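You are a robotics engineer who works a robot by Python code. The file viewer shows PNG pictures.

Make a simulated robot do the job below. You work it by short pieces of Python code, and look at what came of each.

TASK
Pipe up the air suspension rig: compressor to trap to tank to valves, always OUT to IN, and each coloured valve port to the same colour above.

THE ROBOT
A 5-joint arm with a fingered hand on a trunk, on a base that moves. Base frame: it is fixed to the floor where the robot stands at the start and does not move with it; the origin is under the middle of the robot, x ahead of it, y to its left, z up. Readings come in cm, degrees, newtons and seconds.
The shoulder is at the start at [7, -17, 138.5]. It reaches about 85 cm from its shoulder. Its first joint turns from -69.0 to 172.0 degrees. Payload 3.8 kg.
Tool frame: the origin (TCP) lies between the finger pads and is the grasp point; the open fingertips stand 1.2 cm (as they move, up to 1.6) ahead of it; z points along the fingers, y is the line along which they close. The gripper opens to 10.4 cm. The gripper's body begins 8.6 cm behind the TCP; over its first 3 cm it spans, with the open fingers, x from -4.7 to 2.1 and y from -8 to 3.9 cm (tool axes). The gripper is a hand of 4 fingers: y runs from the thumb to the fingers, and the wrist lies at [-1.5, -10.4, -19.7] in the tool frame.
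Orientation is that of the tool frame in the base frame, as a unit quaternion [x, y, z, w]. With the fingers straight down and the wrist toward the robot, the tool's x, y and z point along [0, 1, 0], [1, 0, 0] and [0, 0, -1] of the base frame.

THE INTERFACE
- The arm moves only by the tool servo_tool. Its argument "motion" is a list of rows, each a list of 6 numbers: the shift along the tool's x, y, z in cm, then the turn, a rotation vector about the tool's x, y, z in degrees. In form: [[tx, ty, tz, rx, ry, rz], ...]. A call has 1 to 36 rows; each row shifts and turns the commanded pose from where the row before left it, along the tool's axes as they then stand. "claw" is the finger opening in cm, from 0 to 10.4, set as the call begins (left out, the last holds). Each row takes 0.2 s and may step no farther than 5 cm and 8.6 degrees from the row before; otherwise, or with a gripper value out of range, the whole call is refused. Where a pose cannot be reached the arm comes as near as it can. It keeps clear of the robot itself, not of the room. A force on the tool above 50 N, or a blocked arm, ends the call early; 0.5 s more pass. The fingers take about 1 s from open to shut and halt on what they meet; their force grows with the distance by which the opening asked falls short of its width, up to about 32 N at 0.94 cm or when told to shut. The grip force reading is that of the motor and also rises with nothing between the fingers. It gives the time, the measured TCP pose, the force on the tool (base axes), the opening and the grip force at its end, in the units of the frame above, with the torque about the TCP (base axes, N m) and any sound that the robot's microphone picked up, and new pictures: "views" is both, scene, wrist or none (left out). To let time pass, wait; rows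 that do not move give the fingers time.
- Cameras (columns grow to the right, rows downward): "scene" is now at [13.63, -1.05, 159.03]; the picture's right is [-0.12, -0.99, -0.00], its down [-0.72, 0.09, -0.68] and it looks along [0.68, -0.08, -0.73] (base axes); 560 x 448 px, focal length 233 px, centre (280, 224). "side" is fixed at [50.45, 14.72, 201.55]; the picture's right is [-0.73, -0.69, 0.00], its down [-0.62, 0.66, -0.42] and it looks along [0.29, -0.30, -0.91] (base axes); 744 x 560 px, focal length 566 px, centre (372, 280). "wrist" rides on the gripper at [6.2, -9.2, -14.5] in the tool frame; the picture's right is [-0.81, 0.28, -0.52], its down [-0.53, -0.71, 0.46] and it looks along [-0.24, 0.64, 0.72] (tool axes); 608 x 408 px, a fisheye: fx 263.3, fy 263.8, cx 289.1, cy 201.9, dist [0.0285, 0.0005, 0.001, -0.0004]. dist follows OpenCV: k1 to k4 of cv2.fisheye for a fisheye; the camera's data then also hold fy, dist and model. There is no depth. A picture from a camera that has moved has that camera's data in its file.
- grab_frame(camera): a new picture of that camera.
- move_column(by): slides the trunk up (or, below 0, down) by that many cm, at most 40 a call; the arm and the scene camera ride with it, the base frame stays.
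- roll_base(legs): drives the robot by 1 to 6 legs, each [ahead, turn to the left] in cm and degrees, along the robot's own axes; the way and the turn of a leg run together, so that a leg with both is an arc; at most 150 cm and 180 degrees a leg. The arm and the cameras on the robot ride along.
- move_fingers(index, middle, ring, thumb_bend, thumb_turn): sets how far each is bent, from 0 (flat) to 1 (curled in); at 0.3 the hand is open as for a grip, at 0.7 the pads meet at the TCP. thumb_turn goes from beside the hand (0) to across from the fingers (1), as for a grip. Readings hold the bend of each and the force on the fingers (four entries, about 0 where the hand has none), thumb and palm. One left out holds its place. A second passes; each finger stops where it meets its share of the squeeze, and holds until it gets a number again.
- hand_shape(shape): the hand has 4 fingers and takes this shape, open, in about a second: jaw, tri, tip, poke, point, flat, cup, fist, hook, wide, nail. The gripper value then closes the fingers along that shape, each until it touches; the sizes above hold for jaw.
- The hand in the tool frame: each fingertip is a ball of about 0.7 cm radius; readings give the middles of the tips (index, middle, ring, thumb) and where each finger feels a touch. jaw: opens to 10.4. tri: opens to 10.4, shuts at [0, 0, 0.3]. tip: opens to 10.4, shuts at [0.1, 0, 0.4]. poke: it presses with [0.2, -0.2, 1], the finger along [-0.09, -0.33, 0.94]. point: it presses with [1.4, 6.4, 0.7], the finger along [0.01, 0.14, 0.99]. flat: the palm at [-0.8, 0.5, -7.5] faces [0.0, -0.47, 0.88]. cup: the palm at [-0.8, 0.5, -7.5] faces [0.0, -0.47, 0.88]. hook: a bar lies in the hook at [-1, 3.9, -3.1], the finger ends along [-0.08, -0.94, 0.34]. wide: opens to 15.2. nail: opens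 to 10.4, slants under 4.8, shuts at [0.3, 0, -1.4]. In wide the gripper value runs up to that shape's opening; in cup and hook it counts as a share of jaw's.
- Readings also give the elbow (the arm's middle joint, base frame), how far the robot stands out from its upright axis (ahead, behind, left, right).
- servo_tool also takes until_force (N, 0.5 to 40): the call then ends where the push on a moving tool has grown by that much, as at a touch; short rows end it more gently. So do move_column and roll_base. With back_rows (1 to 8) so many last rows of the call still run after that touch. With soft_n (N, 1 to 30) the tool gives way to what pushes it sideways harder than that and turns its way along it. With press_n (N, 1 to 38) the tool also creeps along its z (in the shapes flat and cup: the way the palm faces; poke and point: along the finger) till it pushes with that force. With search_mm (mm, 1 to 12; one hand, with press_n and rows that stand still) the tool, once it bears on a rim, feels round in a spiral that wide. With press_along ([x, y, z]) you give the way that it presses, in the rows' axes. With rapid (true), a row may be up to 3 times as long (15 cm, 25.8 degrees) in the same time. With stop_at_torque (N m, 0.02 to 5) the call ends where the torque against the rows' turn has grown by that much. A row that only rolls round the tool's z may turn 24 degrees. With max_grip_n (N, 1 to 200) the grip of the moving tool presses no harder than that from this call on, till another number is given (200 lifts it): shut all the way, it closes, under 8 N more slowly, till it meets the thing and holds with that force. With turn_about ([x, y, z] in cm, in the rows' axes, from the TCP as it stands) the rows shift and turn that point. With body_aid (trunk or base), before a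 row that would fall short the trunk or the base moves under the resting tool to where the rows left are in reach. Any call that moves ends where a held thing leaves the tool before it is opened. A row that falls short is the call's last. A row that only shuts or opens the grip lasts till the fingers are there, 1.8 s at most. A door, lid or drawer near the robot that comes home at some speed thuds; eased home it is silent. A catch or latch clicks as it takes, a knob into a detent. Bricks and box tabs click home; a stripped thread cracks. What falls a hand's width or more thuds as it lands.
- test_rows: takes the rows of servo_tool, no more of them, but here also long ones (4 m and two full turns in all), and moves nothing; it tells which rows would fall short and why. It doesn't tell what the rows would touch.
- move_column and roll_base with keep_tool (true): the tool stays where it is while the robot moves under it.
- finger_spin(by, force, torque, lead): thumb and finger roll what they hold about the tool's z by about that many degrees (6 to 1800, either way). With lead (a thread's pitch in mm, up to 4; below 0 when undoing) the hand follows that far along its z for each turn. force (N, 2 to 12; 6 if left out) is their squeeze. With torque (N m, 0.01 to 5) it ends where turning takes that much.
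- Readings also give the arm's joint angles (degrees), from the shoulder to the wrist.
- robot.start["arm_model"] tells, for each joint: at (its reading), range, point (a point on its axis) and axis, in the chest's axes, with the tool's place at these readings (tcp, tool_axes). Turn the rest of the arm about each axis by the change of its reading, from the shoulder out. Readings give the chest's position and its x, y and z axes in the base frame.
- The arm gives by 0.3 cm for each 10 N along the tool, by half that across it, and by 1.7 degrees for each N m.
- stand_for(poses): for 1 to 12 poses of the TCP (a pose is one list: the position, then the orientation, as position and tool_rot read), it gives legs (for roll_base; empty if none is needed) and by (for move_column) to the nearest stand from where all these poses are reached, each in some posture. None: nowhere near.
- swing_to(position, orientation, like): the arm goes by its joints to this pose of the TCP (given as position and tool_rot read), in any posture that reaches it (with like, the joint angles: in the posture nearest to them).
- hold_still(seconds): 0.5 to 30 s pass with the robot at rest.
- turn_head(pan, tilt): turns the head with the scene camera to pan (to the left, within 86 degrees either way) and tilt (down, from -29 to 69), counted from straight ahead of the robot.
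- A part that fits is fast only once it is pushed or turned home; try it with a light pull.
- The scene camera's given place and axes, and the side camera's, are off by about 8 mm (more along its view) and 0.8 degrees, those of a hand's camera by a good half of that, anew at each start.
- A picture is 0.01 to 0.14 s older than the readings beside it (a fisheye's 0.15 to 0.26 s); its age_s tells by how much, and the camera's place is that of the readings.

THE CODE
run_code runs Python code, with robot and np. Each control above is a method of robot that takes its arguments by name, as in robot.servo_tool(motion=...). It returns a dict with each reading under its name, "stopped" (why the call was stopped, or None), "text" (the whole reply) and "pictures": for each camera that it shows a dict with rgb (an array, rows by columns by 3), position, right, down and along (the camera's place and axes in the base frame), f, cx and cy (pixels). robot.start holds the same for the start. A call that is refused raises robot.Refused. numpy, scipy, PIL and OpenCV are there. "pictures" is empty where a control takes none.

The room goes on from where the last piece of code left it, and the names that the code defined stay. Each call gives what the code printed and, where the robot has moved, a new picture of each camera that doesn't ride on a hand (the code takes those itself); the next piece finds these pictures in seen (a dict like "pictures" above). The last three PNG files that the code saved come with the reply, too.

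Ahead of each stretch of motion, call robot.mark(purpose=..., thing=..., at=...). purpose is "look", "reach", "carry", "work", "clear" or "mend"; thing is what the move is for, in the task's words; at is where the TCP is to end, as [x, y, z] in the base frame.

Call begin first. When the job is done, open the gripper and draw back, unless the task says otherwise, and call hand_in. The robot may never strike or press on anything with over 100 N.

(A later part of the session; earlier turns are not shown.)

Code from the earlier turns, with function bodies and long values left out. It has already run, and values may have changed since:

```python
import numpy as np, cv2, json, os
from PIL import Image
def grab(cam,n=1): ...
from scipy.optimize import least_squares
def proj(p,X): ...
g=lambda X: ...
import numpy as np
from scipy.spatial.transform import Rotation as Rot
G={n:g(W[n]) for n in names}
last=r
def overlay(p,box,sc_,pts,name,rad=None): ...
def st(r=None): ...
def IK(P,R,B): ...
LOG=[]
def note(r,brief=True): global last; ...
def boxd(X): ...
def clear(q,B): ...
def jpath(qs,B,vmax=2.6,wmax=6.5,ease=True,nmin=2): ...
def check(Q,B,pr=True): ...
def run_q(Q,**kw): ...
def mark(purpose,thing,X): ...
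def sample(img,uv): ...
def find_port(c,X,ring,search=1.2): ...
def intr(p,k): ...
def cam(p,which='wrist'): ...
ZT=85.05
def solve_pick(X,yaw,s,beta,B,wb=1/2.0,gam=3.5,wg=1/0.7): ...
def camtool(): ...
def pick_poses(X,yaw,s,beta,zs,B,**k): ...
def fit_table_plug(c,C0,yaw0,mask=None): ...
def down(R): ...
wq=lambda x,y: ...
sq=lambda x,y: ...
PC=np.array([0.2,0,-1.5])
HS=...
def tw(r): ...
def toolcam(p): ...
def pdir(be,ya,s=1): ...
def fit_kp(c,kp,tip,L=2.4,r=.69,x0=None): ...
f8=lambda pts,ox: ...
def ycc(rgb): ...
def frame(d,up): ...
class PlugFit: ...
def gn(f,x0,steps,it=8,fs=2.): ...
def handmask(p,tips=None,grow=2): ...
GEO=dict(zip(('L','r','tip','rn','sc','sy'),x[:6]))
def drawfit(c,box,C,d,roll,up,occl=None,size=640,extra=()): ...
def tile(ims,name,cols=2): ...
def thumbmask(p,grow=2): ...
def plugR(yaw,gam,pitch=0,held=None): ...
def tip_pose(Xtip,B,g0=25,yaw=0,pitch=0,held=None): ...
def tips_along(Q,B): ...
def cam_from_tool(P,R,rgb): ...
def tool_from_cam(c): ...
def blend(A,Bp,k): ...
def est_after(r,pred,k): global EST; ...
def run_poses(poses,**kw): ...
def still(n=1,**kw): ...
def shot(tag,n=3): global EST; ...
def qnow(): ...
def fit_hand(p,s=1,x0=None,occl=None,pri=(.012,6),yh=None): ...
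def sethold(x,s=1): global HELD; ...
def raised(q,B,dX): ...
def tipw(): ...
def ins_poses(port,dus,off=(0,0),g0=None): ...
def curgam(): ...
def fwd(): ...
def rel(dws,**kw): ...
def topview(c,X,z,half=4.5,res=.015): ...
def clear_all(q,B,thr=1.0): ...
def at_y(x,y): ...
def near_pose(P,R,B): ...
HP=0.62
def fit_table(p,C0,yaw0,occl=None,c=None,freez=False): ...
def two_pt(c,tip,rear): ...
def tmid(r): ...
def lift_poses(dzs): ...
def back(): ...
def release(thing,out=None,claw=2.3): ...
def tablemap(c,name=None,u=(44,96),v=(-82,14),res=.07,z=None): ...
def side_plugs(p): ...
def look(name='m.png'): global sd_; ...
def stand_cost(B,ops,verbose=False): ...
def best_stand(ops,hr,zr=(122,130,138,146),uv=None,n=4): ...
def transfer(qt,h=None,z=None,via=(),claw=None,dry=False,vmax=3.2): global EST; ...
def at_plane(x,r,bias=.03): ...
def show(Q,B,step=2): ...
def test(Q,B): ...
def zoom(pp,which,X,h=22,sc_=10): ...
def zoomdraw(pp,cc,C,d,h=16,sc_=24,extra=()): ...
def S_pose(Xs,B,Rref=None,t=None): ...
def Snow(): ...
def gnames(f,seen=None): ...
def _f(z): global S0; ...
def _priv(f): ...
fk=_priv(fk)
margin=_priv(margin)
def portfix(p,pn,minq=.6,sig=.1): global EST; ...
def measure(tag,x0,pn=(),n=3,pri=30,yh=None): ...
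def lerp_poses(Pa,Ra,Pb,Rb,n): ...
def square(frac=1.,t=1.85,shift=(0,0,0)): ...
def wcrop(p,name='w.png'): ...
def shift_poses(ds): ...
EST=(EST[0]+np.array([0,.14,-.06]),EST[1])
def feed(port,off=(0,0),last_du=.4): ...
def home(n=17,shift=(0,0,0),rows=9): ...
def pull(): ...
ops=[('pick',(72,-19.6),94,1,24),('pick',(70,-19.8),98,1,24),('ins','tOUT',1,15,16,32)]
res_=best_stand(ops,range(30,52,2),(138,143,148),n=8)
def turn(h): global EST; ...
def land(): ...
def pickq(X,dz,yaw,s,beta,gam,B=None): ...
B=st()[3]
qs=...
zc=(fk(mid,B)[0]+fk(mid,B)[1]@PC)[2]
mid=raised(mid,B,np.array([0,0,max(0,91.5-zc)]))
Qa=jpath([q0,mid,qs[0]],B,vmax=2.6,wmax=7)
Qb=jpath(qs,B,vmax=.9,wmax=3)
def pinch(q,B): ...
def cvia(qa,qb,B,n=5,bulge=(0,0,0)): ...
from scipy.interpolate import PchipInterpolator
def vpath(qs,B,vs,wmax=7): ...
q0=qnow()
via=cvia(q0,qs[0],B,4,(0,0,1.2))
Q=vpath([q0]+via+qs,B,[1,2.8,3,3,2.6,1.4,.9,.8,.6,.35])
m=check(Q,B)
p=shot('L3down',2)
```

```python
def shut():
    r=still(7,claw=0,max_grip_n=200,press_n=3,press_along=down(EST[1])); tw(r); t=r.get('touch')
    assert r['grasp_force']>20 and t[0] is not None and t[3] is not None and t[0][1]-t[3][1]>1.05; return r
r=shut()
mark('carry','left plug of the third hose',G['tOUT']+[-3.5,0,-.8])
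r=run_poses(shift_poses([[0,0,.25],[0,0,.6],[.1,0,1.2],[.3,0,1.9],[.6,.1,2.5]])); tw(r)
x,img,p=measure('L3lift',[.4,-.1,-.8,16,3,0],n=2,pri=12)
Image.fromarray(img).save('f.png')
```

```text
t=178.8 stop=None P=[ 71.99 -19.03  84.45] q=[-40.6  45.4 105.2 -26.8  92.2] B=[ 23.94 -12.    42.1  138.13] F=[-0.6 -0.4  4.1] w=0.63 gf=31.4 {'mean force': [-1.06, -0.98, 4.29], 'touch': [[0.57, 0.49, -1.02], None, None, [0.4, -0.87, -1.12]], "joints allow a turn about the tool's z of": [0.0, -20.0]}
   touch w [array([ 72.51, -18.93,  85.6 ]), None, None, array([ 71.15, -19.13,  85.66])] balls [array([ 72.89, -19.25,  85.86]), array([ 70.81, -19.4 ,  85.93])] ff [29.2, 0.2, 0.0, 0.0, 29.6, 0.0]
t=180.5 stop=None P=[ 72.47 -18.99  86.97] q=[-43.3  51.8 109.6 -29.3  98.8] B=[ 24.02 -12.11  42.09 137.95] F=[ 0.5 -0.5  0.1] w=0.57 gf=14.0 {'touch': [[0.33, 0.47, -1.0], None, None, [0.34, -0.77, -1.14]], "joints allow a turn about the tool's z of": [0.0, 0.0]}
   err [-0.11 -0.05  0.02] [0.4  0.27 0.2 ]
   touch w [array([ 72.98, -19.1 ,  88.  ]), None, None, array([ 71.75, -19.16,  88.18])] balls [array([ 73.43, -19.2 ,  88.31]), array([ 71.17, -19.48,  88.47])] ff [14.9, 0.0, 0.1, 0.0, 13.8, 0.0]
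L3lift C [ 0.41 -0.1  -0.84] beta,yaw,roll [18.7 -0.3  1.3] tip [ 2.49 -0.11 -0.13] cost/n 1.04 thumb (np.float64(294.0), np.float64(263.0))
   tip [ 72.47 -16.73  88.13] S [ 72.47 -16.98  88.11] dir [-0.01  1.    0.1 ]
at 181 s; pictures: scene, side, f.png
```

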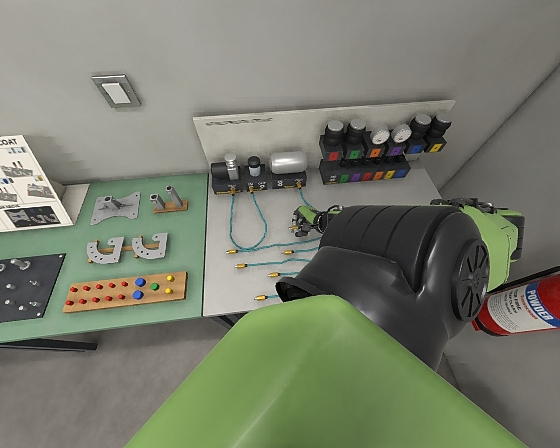

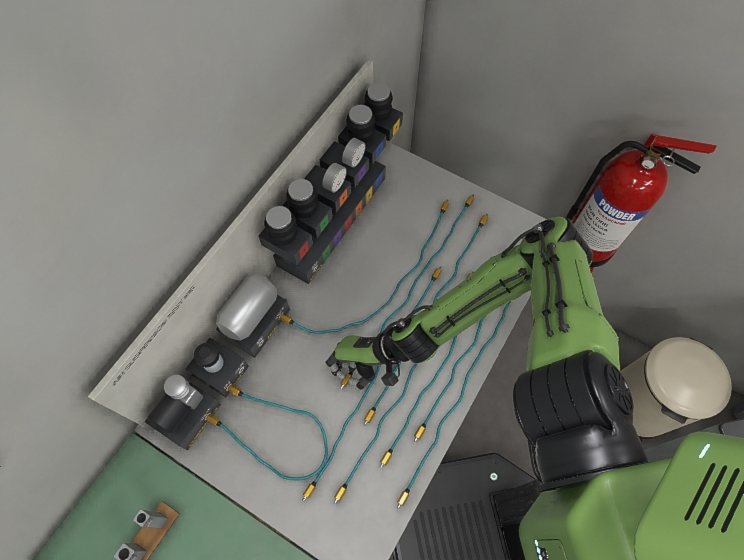

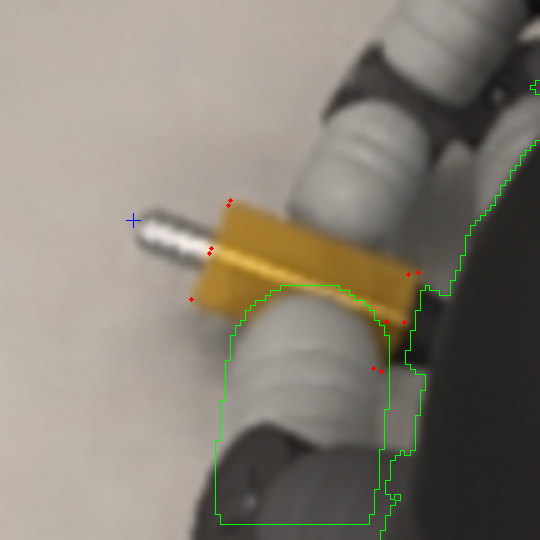

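```python
DONE=['cOUT','tIN','kOUT']
def fingers_pts():
    tips=np.array(last['fingertips']); ch=[(np.r_[tips[0],.65],HS[2]),(HS[2],HS[1]),(HS[1],HS[0]),(np.r_[tips[3],.65],HS[9]),(HS[9],HS[10]),(HS[10],HS[11]),(HS[4],HS[5]),(HS[7],HS[8])]
    return np.vstack([HS]+[a+(c-a)*t for a,c in ch for t in (0,.25,.5,.75)])
def clear_plugs(q,B,skip=()):
    P,R=fk(q,B)[:2]; S=fingers_pts(); X=P+S[:,:3]@R.T; best=(99,None)
    for n_ in DONE:
        if n_ in skip: continue
        for u0,u1,rr in ((-2.0,0,.72),(-3.0,-2,.48),(-6,-3,.32)):
            Y=np.tile(G[n_],(len(X),1)); Y[:,0]=np.clip(X[:,0],G[n_][0]+u0,G[n_][0]+u1); d=np.linalg.norm(X-Y,axis=1)-S[:,3]-rr
            if d.min()<best[0]: best=(round(float(d.min()),2),n_,S[d.argmin(),:3].round(1).tolist())
    return best
def carry(port,g0,bulge=(0,0,1.5),du=-1.,back=(-2.2,0,.9),run=True,yaw=0,pitch=0,vmax=2.6):
    B=st()[3]; o=tip_pose(G[port]+[du,0,0],B,g0,yaw,pitch); oe=tip_pose(G[port]+[1,0,0],B,o['gam']); q0=qnow()
    print('   gam',round(o['gam'],1),o['q'].round(0),'home clear',clear(oe['q'],B),clear_plugs(oe['q'],B))
    qn=raised(o['q']*.93+q0*.07,B,np.zeros(3)); qn=raised(qn,B,pinch(o['q'],B)+np.array(back)-pinch(qn,B))
    Q=vpath([q0]+cvia(q0,qn,B,4,bulge)+[qn,o['q']],B,[.9,vmax,vmax,vmax,vmax*.85,1.3,.5],wmax=6.5)
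    show(Q,B,3); m=min(clear(q,B) for q in Q); mp=min((clear_plugs(q,B) for q in Q),key=lambda a:a[0]); print('   rows',len(Q),m,mp,'margin',round(min(margin(q) for q in Q),1))
    if not run: return Q
    assert m[0]>.3 and mp[0]>0
    r=run_q(Q+[Q[-1]]); tw(r); return r
xh=at_y(x,-.12); xh[3]=16; sethold(xh,1)
r=carry('tOUT',20,bulge=(0,1,1.2))
x,img,p=measure('L3pre',xh,(),n=3,pri=12)
def ringview(p,pns,name='w.png',h=40):
    c=cam_from_tool(*EST,np.clip(p['rgb']*1.5,0,255).astype(np.uint8)); ims=[]
    for n_ in pns:
        uv=proj(c,G[n_]); pts=[G[n_]+[0,.85*np.cos(a),.85*np.sin(a)] for a in np.linspace(0,2*np.pi,16,endpoint=False)]+[G[n_]]
        u0,v0=int(uv[0])-h,int(uv[1])-h; overlay(c,(u0,v0,u0+2*h,v0+2*h),8,pts,'tmp.png'); ims.append(np.array(Image.open('tmp.png'))); print(n_,'origin',u0,v0,'pred',uv.round(1),'ray',((G[n_]-c['position'])).round(1),find_port(c,G[n_],n_[0] not in 'lu')[1:])
    Image.fromarray(np.hstack(ims)).save(name)
ringview(p,('tOUT','kIN')); Image.fromarray(img).save('f.png')
```

```text
gam 20.2 [ 17.  23.  75. -93. 133.] home clear (0.82, 9, 5) (1.01, 'tIN', [0.2, -3.8, -2.2])
[ 73.3 -16.1  88.5] yaw 86 pitch 8 gam 2 [-41.  49. 111. -35.  99.] (2.95, 2, 0)
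[ 76.8 -14.   89.2] yaw 68 pitch 9 gam 4 [-30.  41. 113. -55. 103.] (3.54, 2, 0)
[ 80.5 -11.8  89.9] yaw 48 pitch 10 gam 10 [-18.  33. 110. -71. 110.] (3.89, 2, 0)
[ 84.  -10.5  89.7] yaw 29 pitch 8 gam 16 [ -6.  28. 103. -83. 119.] (3.48, 2, 0)
[87.5 -9.5 89. ] yaw 10 pitch 4 gam 20 [  7.  24.  91. -93. 129.] (2.68, 2, 0)
[90.6 -9.3 87.9] yaw 1 pitch 0 gam 20 [ 16.  23.  77. -94. 133.] (1.75, 2, 0)
[91.1 -9.4 87.6] yaw 0 pitch 0 gam 20 [ 17.  23.  75. -93. 133.] (1.48, 2, 0)
   rows 17 (1.48, 2, 0) (1.36, 'tIN', [0.2, -3.8, -2.2]) margin 20.7
t=184.6 stop=None P=[88.88 -9.35 86.72] q=[ 16.8  23.   75.  -92.7 133.3] B=[ 24.01 -12.11  42.1  137.95] F=[-0.8 -0.9  0. ] w=0.57 gf=14.3 {'touch': [[0.24, 0.45, -0.91], None, None, [0.24, -0.88, -1.12]], "joints allow a turn about the tool's z of": [0.0, 0.0]}
   err [ 0.12 -0.13  0.04] [ 0.07 -0.24 -0.06]
   touch w [array([ 88.85, -10.1 ,  87.45]), None, None, array([88.8 , -8.92, 88.1 ])] balls [array([ 88.94, -10.72,  87.81]), array([88.81, -8.5 , 88.53])] ff [15.2, 0.0, 0.0, 0.1, 14.5, 0.0]
L3pre C [ 0.4  -0.19 -0.7 ] beta,yaw,roll [14.7 -3.1 18.8] tip [ 2.51 -0.31 -0.15] cost/n 0.48 thumb (np.float64(292.0), np.float64(263.0))
   tip [91.15 -9.29 87.6 ] S [90.9  -9.3  87.59] dir [1.   0.04 0.04]
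tOUT origin 203 187 pred [243.3 227.7] ray [  1.4  -3.  -15.5] (0.5150273442268372, array([ 0.  , -0.1 , -0.01]))
kIN origin 244 98 pred [284.6 138.2] ray [  1.4  -9.8 -15.5] (0.3735567331314087, array([ 0.  , -0.  ,  0.27]))
at 185 s; pictures: scene, side, tmp.png, w.png, f.png
```

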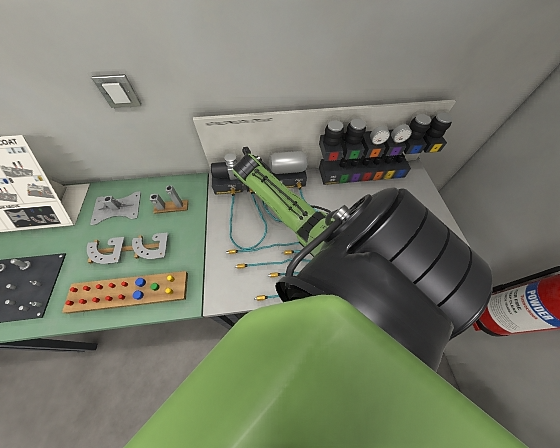

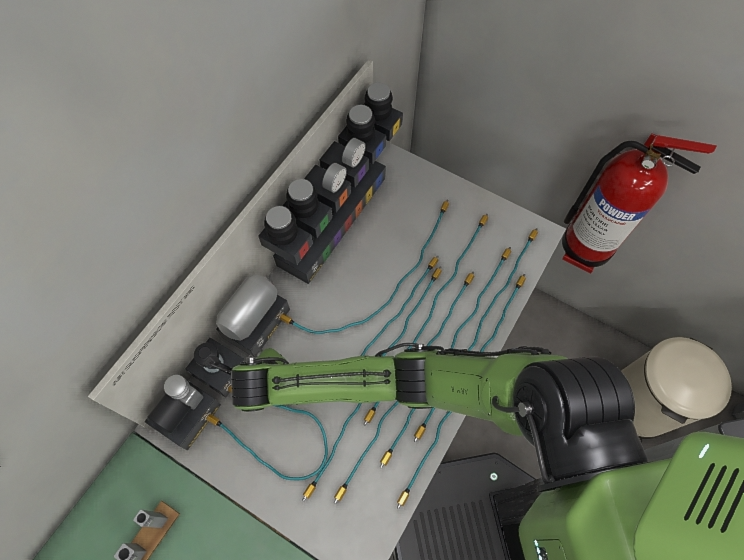

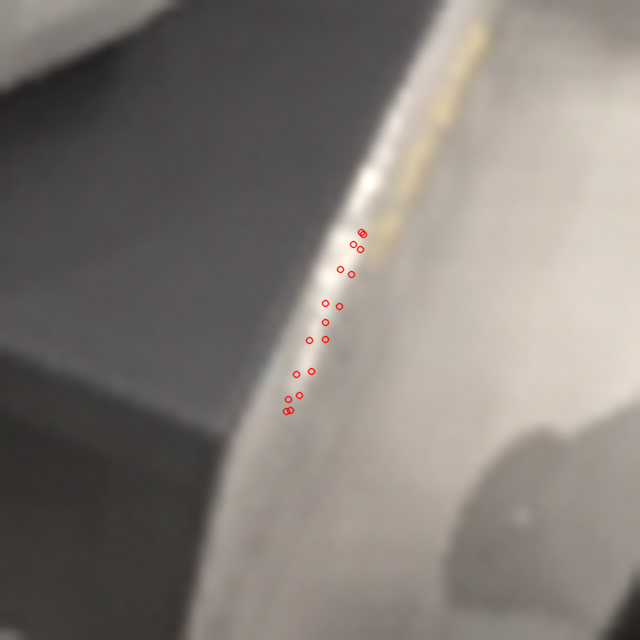

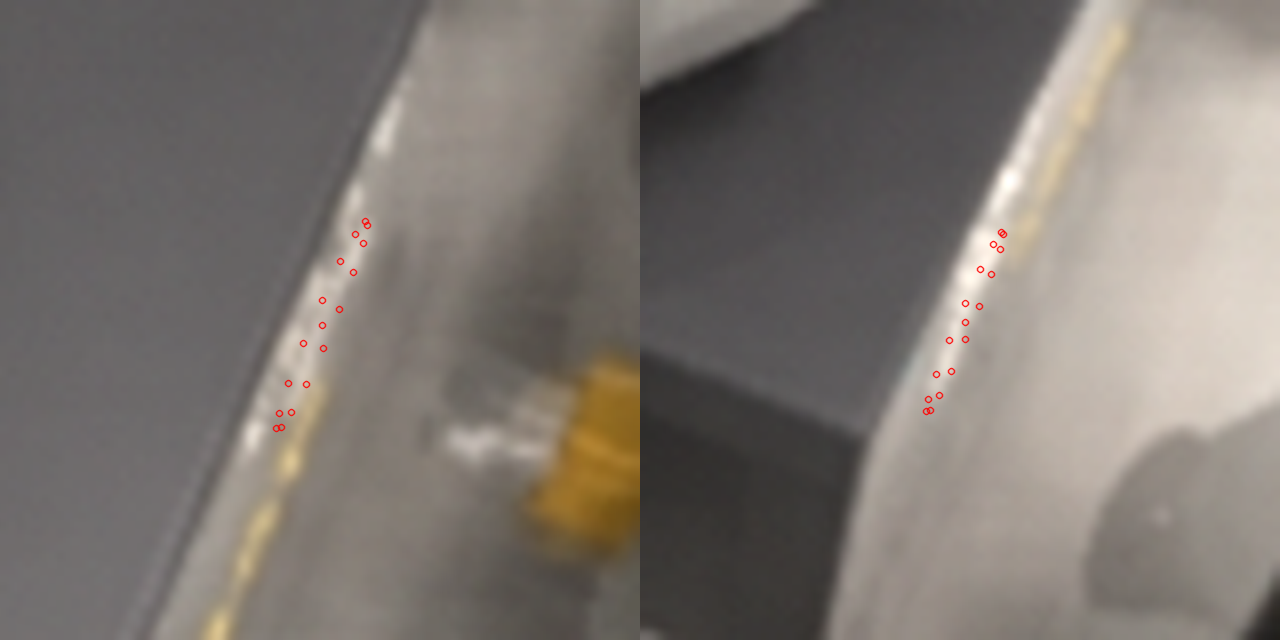

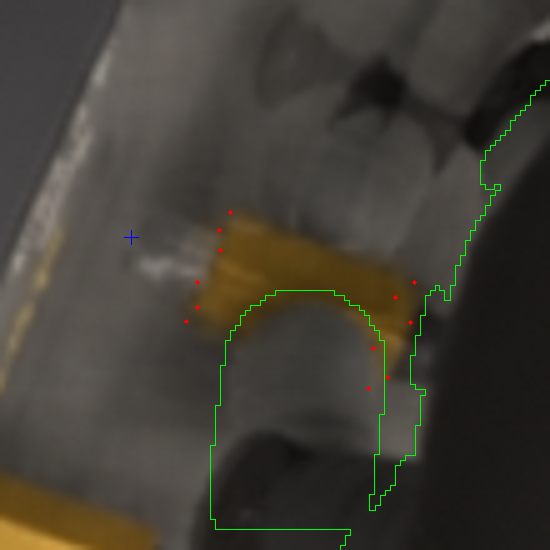

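```python
r=note(robot.hold_still(seconds=.5)); tw(r); print(r['fingertips'])
x,img,p=measure('L3pre2',x,(),n=2,pri=12)
ringview(p,('tOUT','kIN')); Image.fromarray(np.clip(img*1.5,0,255).astype(np.uint8)).save('f.png'); Image.fromarray(p['rgb']).resize((1216,816),Image.LANCZOS).save('s.png')
```

```text
t=185.3 stop=None P=[88.88 -9.37 86.71] q=[ 16.8  23.   75.1 -92.7 133.3] B=[ 24.03 -12.09  42.1  137.95] F=[-0.2 -0.1  0. ] w=0.53 gf=14.8 {'mean force': [-0.12, 0.03, 0.3], 'touch': [[0.33, 0.39, -0.89], None, None, [0.41, -0.93, -1.12]]}
   touch w [array([ 88.95, -10.06,  87.46]), None, None, array([88.96, -8.91, 88.15])] balls [array([ 88.86, -10.69,  87.69]), array([88.83, -8.63, 88.56])] ff [13.2, 0.0, 0.0, 0.0, 12.3, 0.0]
[[0.37, 0.9, -1.33], [-0.79, -0.31, -5.85], [-2.56, -0.44, -6.68], [0.36, -1.34, -1.44]]
L3pre2 C [ 0.45 -0.23 -0.89] beta,yaw,roll [15.4  4.2  9.6] tip [ 2.56 -0.07 -0.31] cost/n 0.48 thumb (np.float64(292.0), np.float64(261.0))
   tip [91.11 -9.57 87.69] S [90.86 -9.55 87.69] dir [ 1.   -0.08 -0.01]
tOUT origin 202 187 pred [242.8 227.4] ray [  1.4  -3.  -15.5] (0.4656326472759247, array([ 0.  , -0.2 , -0.48]))
kIN origin 244 98 pred [284.2 138.1] ray [  1.4  -9.8 -15.6] (0.3732680678367615, array([ 0.  , -0.24, -0.11]))
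at 185 s; pictures: scene, side, w.png, f.png, s.png
```

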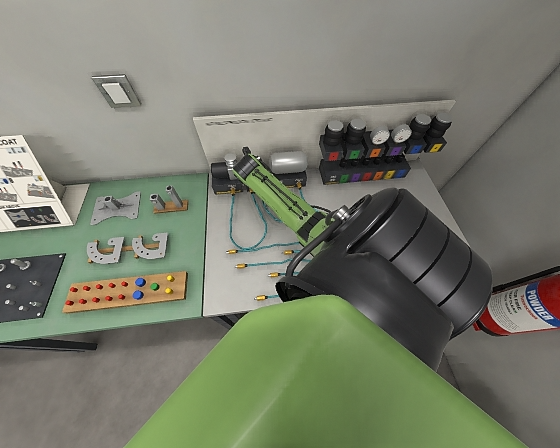

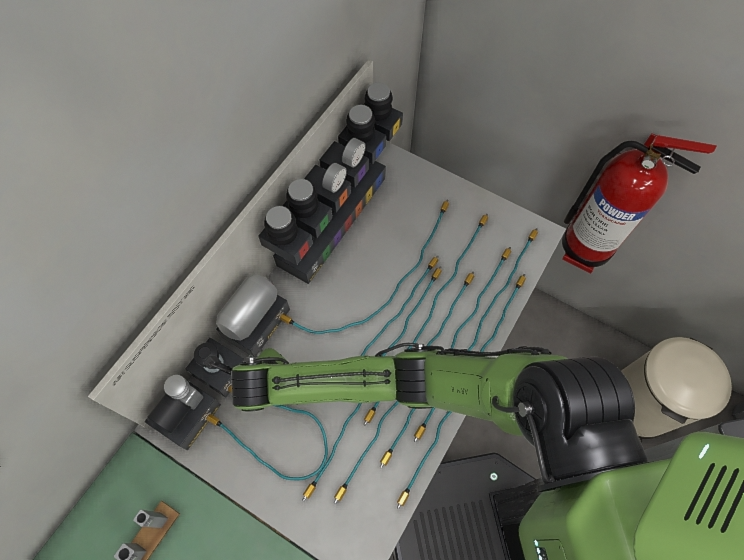

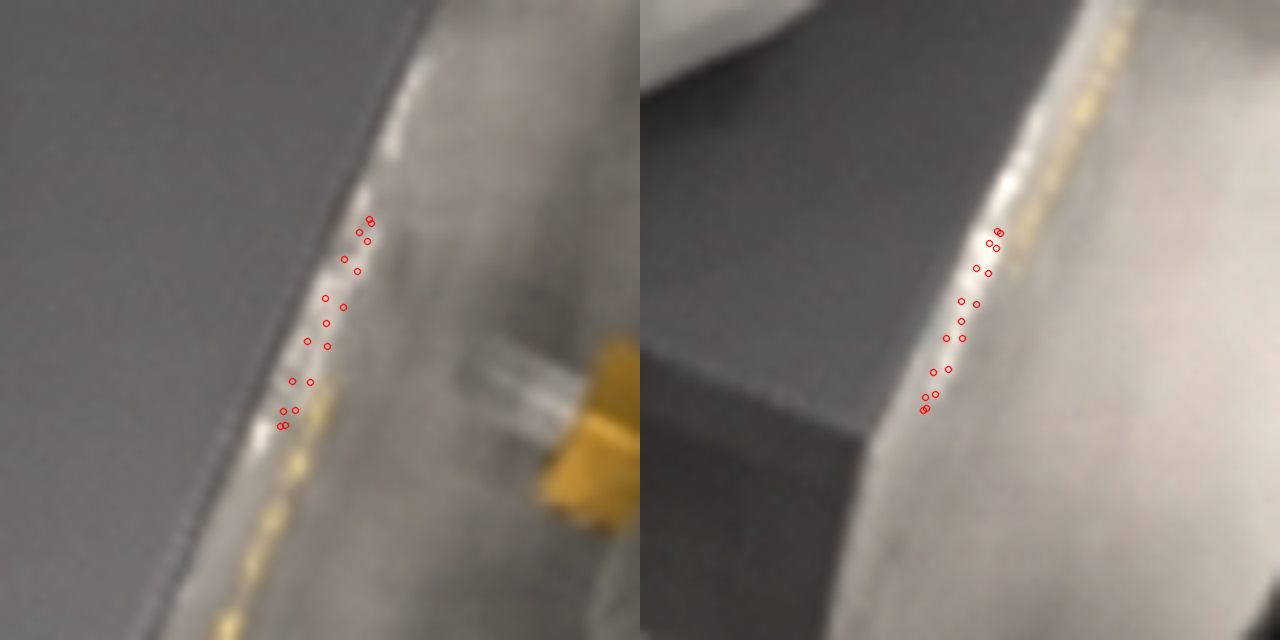

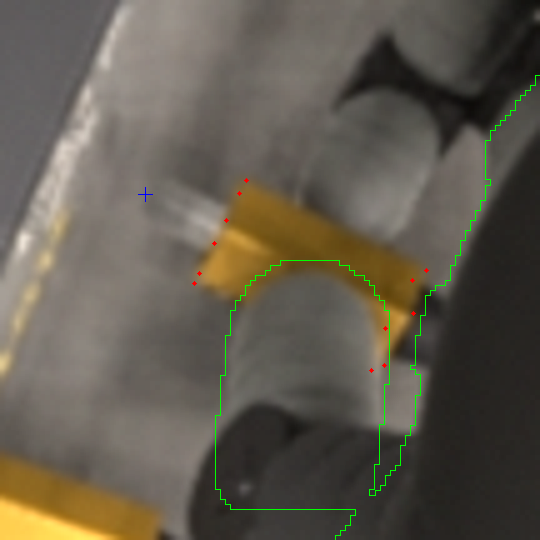

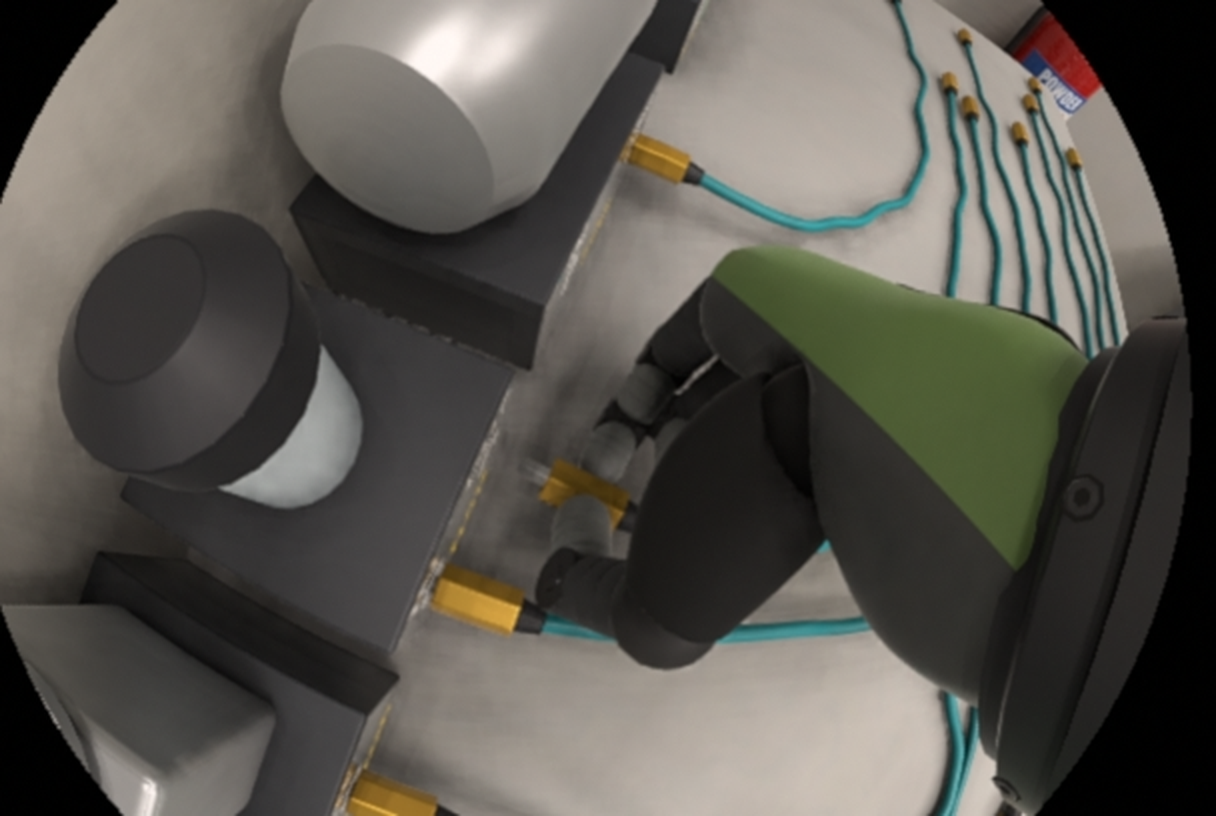

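```python
def seatfix(p,pn,sig=.1,rings=(),apply=True):
    global EST
    c=cam_from_tool(*EST,p['rgb']); ob=[]; ims=[]; ex=np.array([1.,0,0])
    for n_ in pn:
        C0=G[n_]-[1.22,0,0]; vr=(C0-c['position']); vr/=np.linalg.norm(vr); e1=np.cross(vr,[0,0,1.] if abs(vr[2])<.9 else [0,1.,0]); e1/=np.linalg.norm(e1); e2=np.cross(vr,e1)
        pf=PlugFit(c,C0,(0,0,1),np.zeros(p['rgb'].shape[:2],bool)); best=None
        for ro in (0,20,40):
            z=np.array([0,0,ro*1.])
            for k in range(2):
                pf.setup(C0+e1*z[0]+e2*z[1],ex,z[2]); z,cst,_=gn(lambda w:pf.resid(C0+e1*w[0]+e2*w[1],ex,w[2]),z,[.025,.025,2],it=8)
            cst/=len(pf.resid(C0+e1*z[0]+e2*z[1],ex,z[2]))
            if best is None or cst<best[0]: best=(cst,z)
        cst,z=best; C=C0+e1*z[0]+e2*z[1]; print('   seat',n_,C-C0,'roll',round(z[2]),'cost',round(cst,2)); ims.append(cv2.resize(drawfit(c,pf.box,C,ex,z[2],(0,0,1),np.zeros(p['rgb'].shape[:2],bool)),(400,400)))
        if cst<2.5 and np.linalg.norm(C-C0)<.5: ob.append((C0,proj(c,C)))
    for n_ in rings:
        uv,ql,d=find_port(c,G[n_],n_[0] not in 'lu'); print('   port',n_,uv.round(1),round(ql,2),d)
        if ql>.7 and np.linalg.norm(d)<.5: ob.append((G[n_],uv))
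    if ob:
        dl=least_squares(lambda dl:np.r_[dl/sig,np.concatenate([(proj(c,X-dl)-uv)/.7 for X,uv in ob])],np.zeros(3)).x; print('   seatfix',dl)
        if apply: EST=(EST[0]+dl,EST[1])
    return ims
x,img,p=measure('L3pre3',x,(),n=2,pri=12)
ims=seatfix(p,('tIN','kOUT')); print(tipw()-G['tOUT'])
Image.fromarray(np.hstack(ims+[cv2.resize(img,(400,400))])).save('f.png')
```

```text
L3pre3 C [ 0.45 -0.23 -0.89] beta,yaw,roll [15.4  4.2  9.6] tip [ 2.56 -0.07 -0.31] cost/n 0.46 thumb (np.float64(292.0), np.float64(261.0))
   tip [91.09 -9.57 87.69] S [90.84 -9.55 87.7 ] dir [ 1.   -0.08 -0.01]
   seat tIN [-0.28 -0.16 -0.02] roll -6 cost 1.32
   seat kOUT [-0.05 -0.01  0.01] roll 1 cost 1.28
   seatfix [0.19 0.12 0.07]
[-0.84 -0.01  0.15]
at 185 s; pictures: f.png
```

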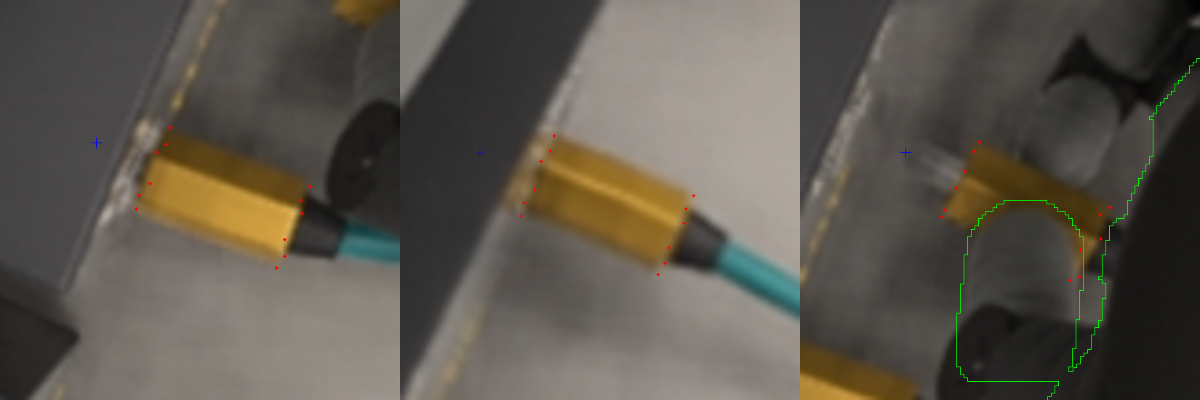

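```python
p=shot('gaps',4); c=cam_from_tool(*EST,p['rgb']); ims=[]
for n_ in ('cOUT','tIN','kOUT'):
    a=np.arange(-3.6,1.2,.01); bb=np.arange(-1.6,1.6,.01); vr=G[n_]-c['position']; vr[0]=0; vr/=np.linalg.norm(vr); e=np.cross(vr,[1,0,0])
    pts=G[n_]+a[None,:,None]*np.array([1.,0,0])+bb[:,None,None]*e
    I=np.clip(sample(p['rgb'],proj(c,pts.reshape(-1,3)).reshape(len(bb),len(a),2))*1.7,0,255).astype(np.uint8).copy()
    for k in (360,120): cv2.line(I,(k,0),(k,40),(255,0,0),1); cv2.line(I,(k,280),(k,320),(255,0,0),1)
    ims.append(I)
Image.fromarray(np.hstack(ims)).save('f.png')
```

```text
at 185 s; pictures: f.png
```

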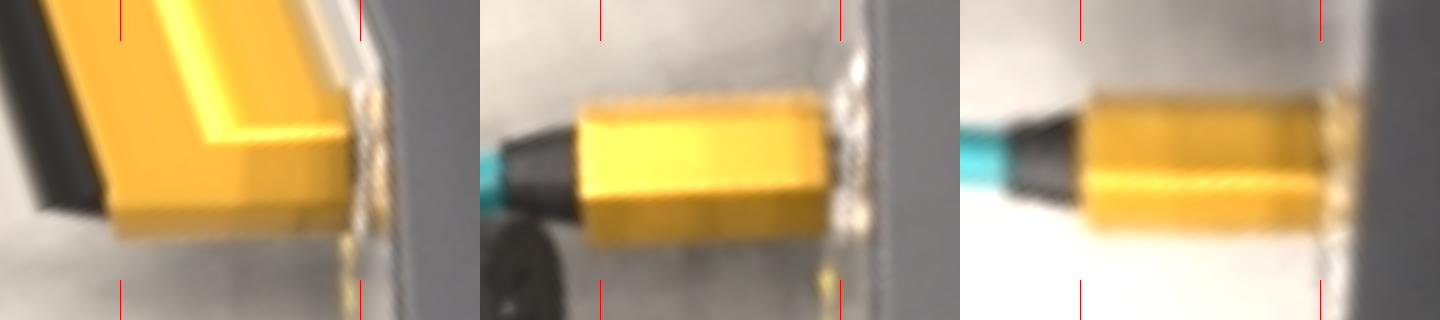

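```python
EST=(EST[0]-np.array([.08,0,.03]),EST[1])
mark('work','plug into trap OUT',EST[0]+[2,0,0])
r=feed('tOUT')
r=still(4,press_n=5,press_along=fwd()); tw(r)
x,img,p=measure('L3in',x,(),n=1,pri=12); print(tipw()-G['tOUT'])
Image.fromarray(np.clip(img*1.5,0,255).astype(np.uint8)).save('f.png')
```

```text
feed rot [-0.3 -0.7  4.4] clear (1.15, 1, 7)
t=187.6 stop=stopped in row 9: the force on the tool changed by as much as was asked; the commanded pose now lies on the row's line, as far along as the tool got P=[89.8  -9.37 86.63] q=[ 16.9  23.7  73.8 -89.5 128.9] B=[ 24.05 -12.08  42.1  137.95] F=[ 0.2  0.2 -1.9] w=0.55 gf=16.7 {'touch': [[0.39, 0.32, -0.81], None, None, [0.53, -0.89, -0.92]], "joints allow a turn about the tool's z of": [0.0, 0.0], 'stopped in row 9': "the force on the tool changed by as much as was asked; the commanded pose now lies on the row's line, as far along as the tool got"}
   err [-0.32 -0.04  0.02] [-0.17 -0.12  0.13]
   touch w [array([89.99, -9.96, 87.36]), None, None, array([90.  , -8.86, 87.9 ])] balls [array([ 89.87, -10.68,  87.63]), array([89.66, -8.61, 88.48])] ff [17.5, 0.0, 0.0, 0.0, 16.2, 0.1]
   tip [ 0.06 -0.03  0.03]
t=188.8 stop=None P=[90.08 -9.37 86.5 ] q=[ 17.5  23.7  73.  -89.3 128.8] B=[ 24.01 -12.12  42.09 137.95] F=[-2.9 -1.4 -2.5] w=0.52 gf=32.2 {'mean force': [-1.87, -1.68, -1.99], 'touch': [[0.5, 0.51, -0.81], None, None, [0.51, -0.86, -0.92]], "joints allow a turn about the tool's z of": [0.0, 0.0]}
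   touch w [array([ 90.38, -10.14,  87.19]), None, None, array([90.26, -8.89, 87.76])] balls [array([ 90.08, -10.71,  87.49]), array([89.94, -8.62, 88.35])] ff [27.9, 0.1, 0.0, 0.0, 25.9, 0.0]
L3in C [ 0.42 -0.2  -0.87] beta,yaw,roll [15.3  4.5 12.4] tip [ 2.53 -0.03 -0.29] cost/n 0.48 thumb (np.float64(292.0), np.float64(261.0))
   tip [92.31 -9.52 87.49] S [92.06 -9.52 87.49] dir [ 1. -0. -0.]
[ 0.2  -0.08 -0.12]
at 189 s; pictures: scene, side, f.png
```

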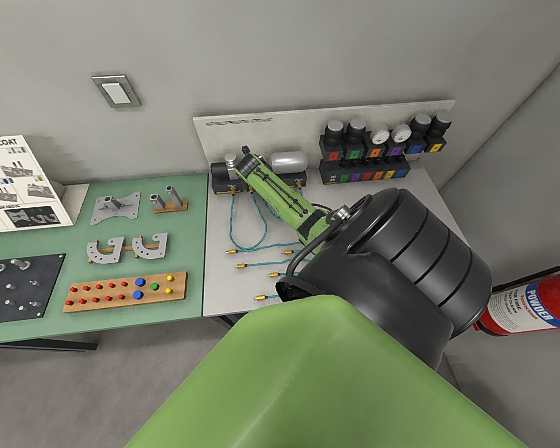

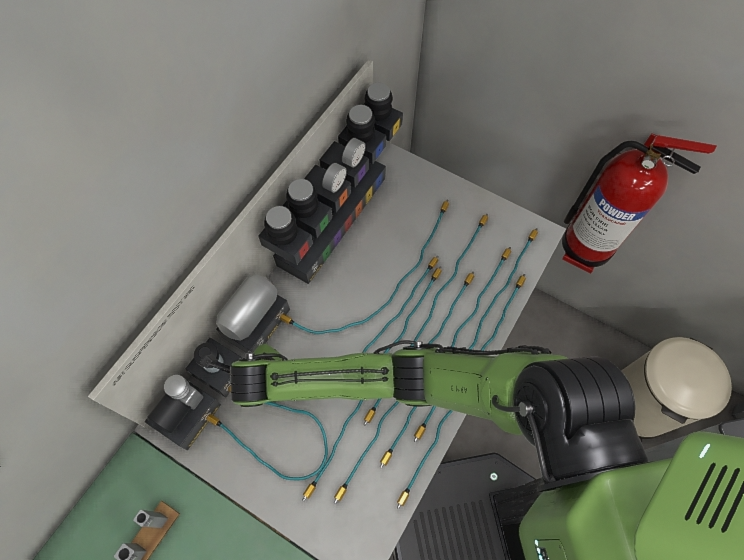

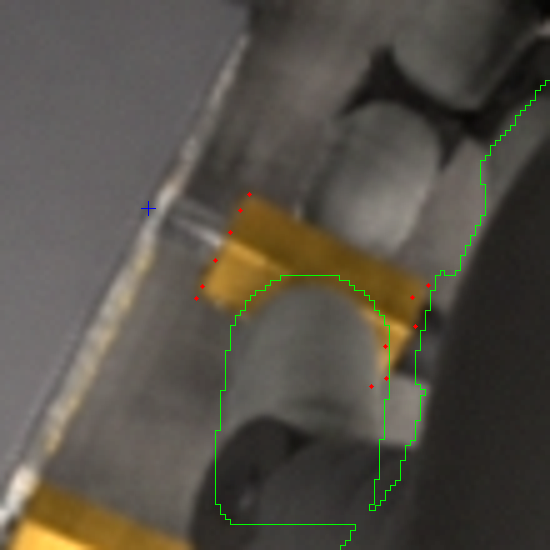

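```python
r=home(18,(0,-.07,-.08),10)
if not r.get('heard'): r=home(19,(0,0,0),5)
x,img,p=measure('L3home',x,(),n=1,pri=12); print(tipw()-G['tOUT'])
if r.get('heard'): pull(); DONE.append('tOUT')
Image.fromarray(np.clip(img*1.5,0,255).astype(np.uint8)).save('f.png'); look()
```

```text
t=191.1 stop=None P=[90.77 -9.35 86.44] q=[ 19.5  23.8  69.2 -87.6 127.9] B=[ 23.6  -12.05  42.1  138.02] F=[-17.4   0.6   0.7] w=0.46 gf=32.1 {'mean force': [-11.89, -2.42, -0.12], 'touch': [[0.2, 0.54, -0.9], None, None, [0.27, -0.76, -0.99]], "joints allow a turn about the tool's z of": [0.0, 0.0], 'heard': 'snap'}
   touch w [array([ 90.76, -10.17,  87.13]), None, None, array([90.71, -8.98, 87.66])] balls [array([ 90.76, -10.68,  87.44]), array([90.54, -8.51, 88.35])] ff [30.5, 0.0, 0.1, 0.0, 30.4, 0.1]
L3home C [ 0.21 -0.12 -0.81] beta,yaw,roll [19.9  3.4 13.9] tip [ 2.27  0.   -0.06] cost/n 0.68 thumb (np.float64(293.0), np.float64(261.0))
   tip [92.92 -9.41 87.17] S [92.67 -9.42 87.19] dir [ 1.    0.04 -0.07]
[ 0.81  0.03 -0.44]
t=192.7 stop=None P=[90.67 -9.32 86.51] q=[ 18.5  23.8  71.3 -88.4 128.4] B=[ 24.22 -12.12  42.08 138.06] F=[ 5.  -2.1 -0.6] w=0.46 gf=32.2 {'mean force': [2.72, -0.85, -0.99], 'touch': [[0.44, 0.41, -0.91], None, None, [0.27, -0.83, -0.95]], "joints allow a turn about the tool's z of": [0.0, 0.0]}
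   pull: moved -0.09 F [ 2.5 -1.4 -1. ]
[([91.47, 1.6], 1.0, 87), ([75.74, -67.63], 96.0, 49), ([70.69, -52.81], 91.0, 59), ([68.73, -50.84], 92.0, 59), ([67.21, 2.51], 90.0, 97), ([66.01, -69.11], 92.0, 53), ([64.85, -15.81], 92.0, 84), ([61.87, -0.29], 89.0, 92), ([61.81, -53.67], 89.0, 61), ([57.73, -10.52], 88.0, 87), ([57.48, -63.81], 87.0, 57), ([54.55, -18.29], 92.0, 87), ([54.34, -71.6], 87.0, 56), ([51.63, -59.2], 91.0, 58), ([51.13, -6.01], 96.0, 48)]
at 193 s; pictures: scene, side, f.png, m.png
```

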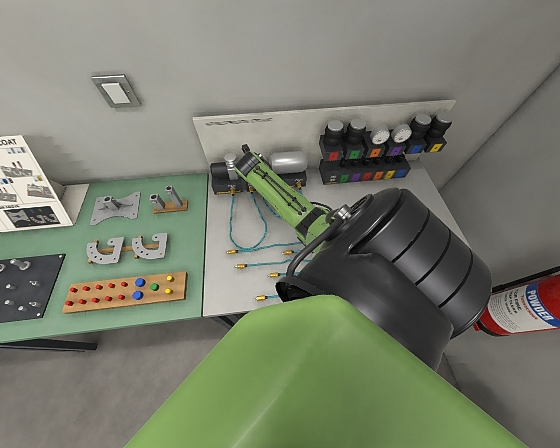

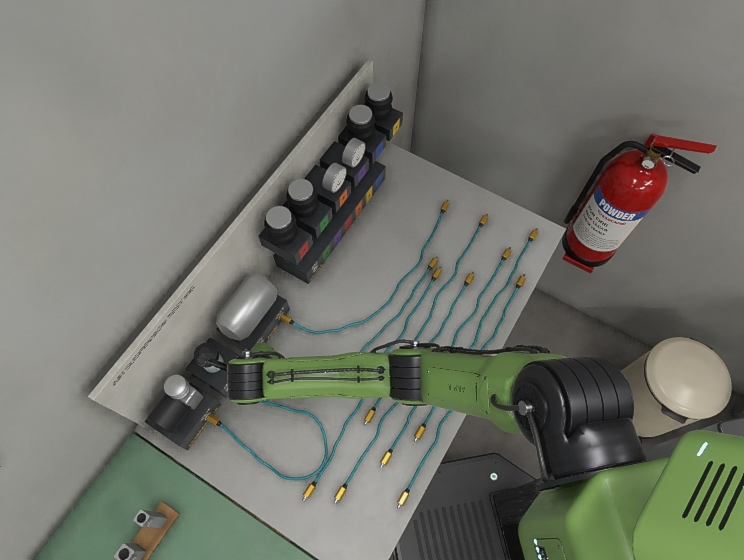

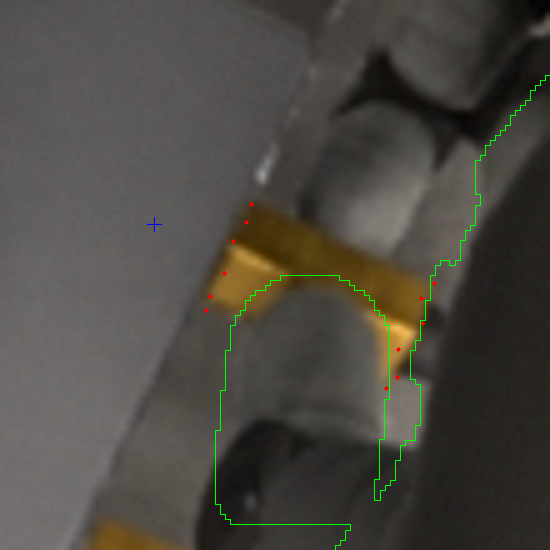

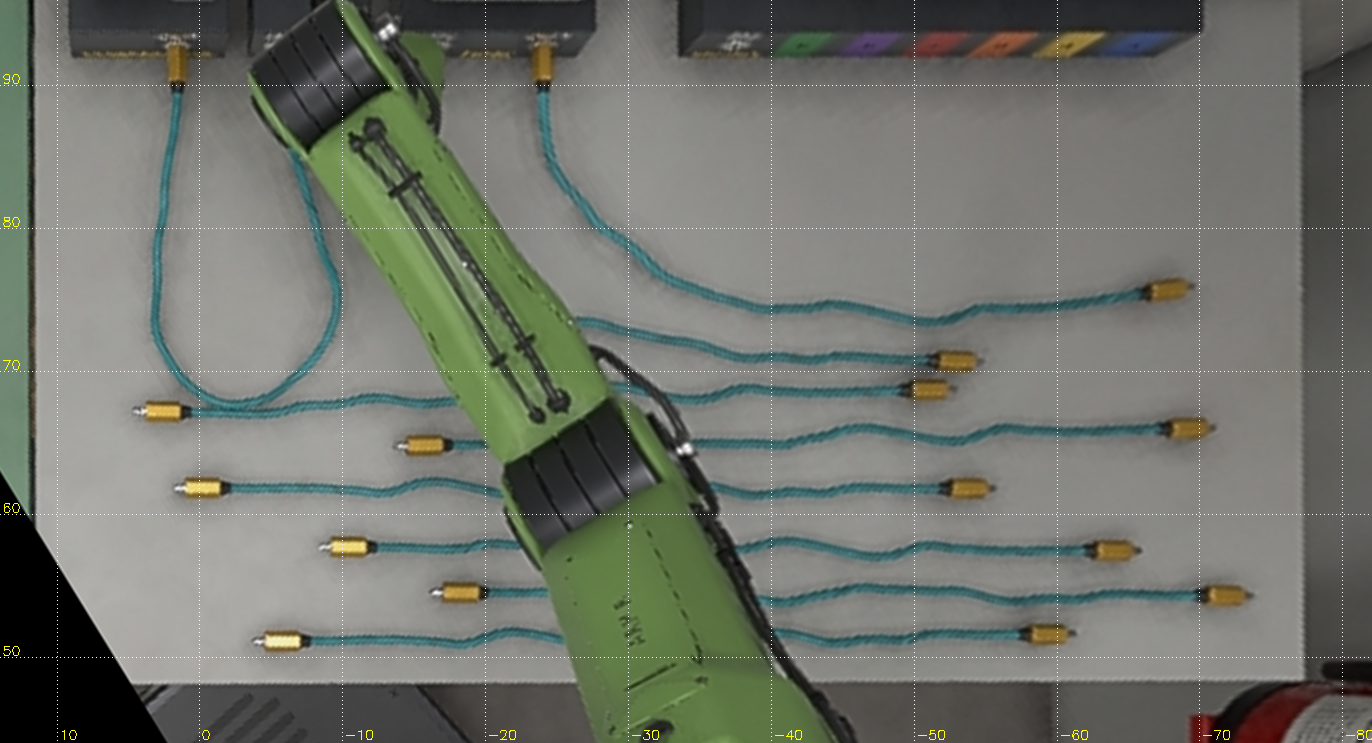

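```python
def stand_cost(B,ops,verbose=False):
    c=0; B=np.array(B,float)
    for op in ops:
        if op[0]=='pick':
            _,X,yaw,s,beta=op; o=solve_pick(np.array([X[0],X[1],ZT+.85]),yaw,s,beta,B,gam=1.); q=o['q']
            c+=o['cost']+(0 if o['ok'] else 100)+(max(0,q[1]-55)/15)**2
            if verbose: print('  pick',np.round(X,1),o['ok'],o['x'].round(1),q.round(0),armclear(q,B))
        else:
            _,port,s,beta,glo,ghi=op; h=dict(C=np.array([.2,-.1,-1.1])+.4*pdir(beta,0,s),d=pdir(beta,0,s),s=s)
            o=tip_pose(G[port]+[-.3,0,0],B,(glo+ghi)/2,held=h)
            if o is None: c+=100; continue
            q=o['q']; gm=o['gam']
            if verbose: print('  ins',port,round(gm,1),q.round(0),clear_all(q,B,1.5),armclear(q,B))
            c+=(max(0,glo-gm,gm-ghi)/3)**2+(max(0,q[1]-55)/15)**2
        c+=(max(0,10-margin(q))/3)**2+(max(0,-8-q[1])/3)**2+(max(0,35-q[2])/6)**2+(max(0,q[2]-128)/6)**2+(max(0,3-armclear(q,B))/1.5)**2
    return c
def armclear(q,B):
    P,R,E,Wp,S=fk(q,B); X=np.array([E+(Wp-E)*t for t in (0,.25,.5,.75)]+[(S+E)/2]); return round(float((boxd(X)-np.array([7,6,5.5,5,6.5])[:,None]).min()),1)
B=st()[3]
opsA=[('pick',(71,-53),-86,-1,44),('pick',(74,-52),-74,-1,44)]
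opsB=[('ins','kIN',-1,43,-12,6)]
opsC=[('pick',(75.7,-67.2),-84,-1,44)]; opsD=[('ins','vIN',-1,43,-12,6)]
zr=(114,118,122,126,130,134,138)
for nm,op in (('R3',opsA),('kIN',opsB),('R3+kIN',opsA+opsB),('R2',opsC),('vIN',opsD),('R2+vIN',opsC+opsD)):
    print(nm,best_stand(op,range(-28,32,4),zr,n=7))
```

```text
R3 [(1.1, 12, 122), (1.4, 8, 122), (2.5, 0, 118), (2.5, 4, 122), (3.2, -4, 118), (3.6, 4, 118), (4.0, 0, 122)]
kIN [(58.3, 0, 122), (58.7, 0, 118), (60.6, 0, 126), (60.7, -4, 118), (60.7, -4, 122), (61.9, -4, 126), (63.4, 0, 130)]
R3+kIN [(61.2, 0, 118), (62.3, 0, 122), (63.9, -4, 118), (66.4, 4, 122), (66.7, -4, 122), (69.7, 4, 118), (70.0, 0, 126)]
R2 [(0.0, -24, 118), (0.0, -20, 122), (0.0, -20, 126), (0.0, -16, 126), (0.0, -16, 130), (0.0, -12, 130), (0.0, -8, 134)]
vIN [(19.9, 24, 114), (100.0, -28, 114), (100.0, -28, 118), (100.0, -28, 122), (100.0, -28, 138), (100.0, -24, 138), (131.3, -20, 118)]
R2+vIN [(100.5, -28, 118), (100.7, -28, 122), (101.1, -24, 138), (101.9, -28, 114), (104.8, -28, 138), (127.2, 24, 114), (131.4, -20, 118)]
at 193 s; pictures: none, as the robot has not moved
```

```python
def all_gams(Xtip,B,held,gs=np.arange(-60,100,4.)):
    T=held['C']+held['d']*GEO['tip']; out=[]
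    def mk(gm): R=plugR(0,gm,0,held); return Xtip-R@T,R
    v=[IK(*mk(x),B) for x in gs]
    for i in range(len(gs)-1):
        if v[i][2] and v[i+1][2] and v[i][1]*v[i+1][1]<=0 and abs(v[i][1]-v[i+1][1])<20:
            gm=gs[i]+(gs[i+1]-gs[i])*v[i][1]/(v[i][1]-v[i+1][1]); q=IK(*mk(gm),B)[0]
            if margin(q)>3: out.append((gm,q))
    return out
def hstd(s,beta): return dict(C=np.array([.2,-.1,-1.1])+.4*pdir(beta,0,s),d=pdir(beta,0,s),s=s)
for port in ('kIN','vIN','lG','lO','lB'):
    print(port)
    for z in (118,126,138):
        s_=''
        for h in (-40,-30,-20,-10,0,10,20,30):
            Bt=np.array([24,-12,h,z],float); a=[(gm,q) for gm,q in all_gams(G[port],Bt,hstd(-1,43)) if armclear(q,Bt)>1]
            s_+=f" h{h}:"+(','.join(f'{gm:.0f}' for gm,q in a) or '-')
        print('  z',z,s_)
```

```text
kIN
  z 118  h-40:- h-30:- h-20:- h-10:- h0:- h10:- h20:- h30:-
  z 126  h-40:- h-30:- h-20:- h-10:- h0:29 h10:34 h20:40 h30:48
  z 138  h-40:- h-30:- h-20:- h-10:- h0:31 h10:35 h20:39 h30:44
vIN
  z 118  h-40:- h-30:- h-20:39 h-10:44 h0:- h10:- h20:- h30:80
  z 126  h-40:- h-30:- h-20:40 h-10:45 h0:51 h10:57 h20:65 h30:74
  z 138  h-40:- h-30:- h-20:- h-10:46 h0:50 h10:55 h20:60 h30:66
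lG
  z 118  h-40:- h-30:- h-20:44 h-10:49 h0:- h10:- h20:- h30:-39,86
  z 126  h-40:- h-30:- h-20:45 h-10:50 h0:56 h10:63 h20:70 h30:79
  z 138  h-40:- h-30:- h-20:- h-10:50 h0:54 h10:59 h20:64 h30:70
lO
  z 118  h-40:- h-30:53 h-20:57 h-10:64 h0:71 h10:80 h20:90 h30:-
  z 126  h-40:- h-30:- h-20:58 h-10:63 h0:69 h10:76 h20:84 h30:92
  z 138  h-40:- h-30:- h-20:- h-10:- h0:66 h10:71 h20:75 h30:80
lB
  z 118  h-40:- h-30:- h-20:66 h-10:72 h0:80 h10:89 h20:- h30:-
  z 126  h-40:- h-30:- h-20:- h-10:71 h0:77 h10:84 h20:90 h30:-
  z 138  h-40:- h-30:- h-20:- h-10:- h0:- h10:- h20:81 h30:84
at 193 s; pictures: none, as the robot has not moved
```

```python
so_=np.array([r_['stands out'] for r_ in LOG if 'stands out' in r_]); print(so_.min(0))
s1=grab('side',4); cs=cam(s1,'side')
def floormap(c,z,name):
    us_=np.arange(70,-25,-.15); vs_=np.arange(30,-115,-.15); UU,VV=np.meshgrid(us_,vs_,indexing='ij')
    uv=proj(c,np.stack([UU,VV,z+0*UU],-1).reshape(-1,3)).reshape(*UU.shape,2); I=np.clip(sample(c['rgb'],uv)*1.5,0,255).astype(np.uint8).copy()
    for u_ in range(-20,71,10): cv2.line(I,(0,int((70-u_)/.15)),(12,int((70-u_)/.15)),(255,255,0),1); cv2.putText(I,str(u_),(14,int((70-u_)/.15)+4),0,.4,(255,255,0))
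    for v_ in range(-110,31,10): cv2.line(I,(int((30-v_)/.15),0),(int((30-v_)/.15),12),(255,255,0),1); cv2.putText(I,str(v_),(int((30-v_)/.15)-10,24),0,.4,(255,255,0))
    B=st()[3]; cv2.circle(I,(int((30-B[1])/.15),int((70-B[0])/.15)),4,(255,0,0),-1); cv2.circle(I,(int((30-B[1])/.15),int((70-B[0])/.15)),int(27.2/.15),(255,0,0),1)
    Image.fromarray(I).save(name)
floormap(cs,24,'f.png'); floormap(cs,0,'w.png')
```

```text
[34.6 27.2 30.9 30.9]
at 193 s; pictures: f.png, w.png
```

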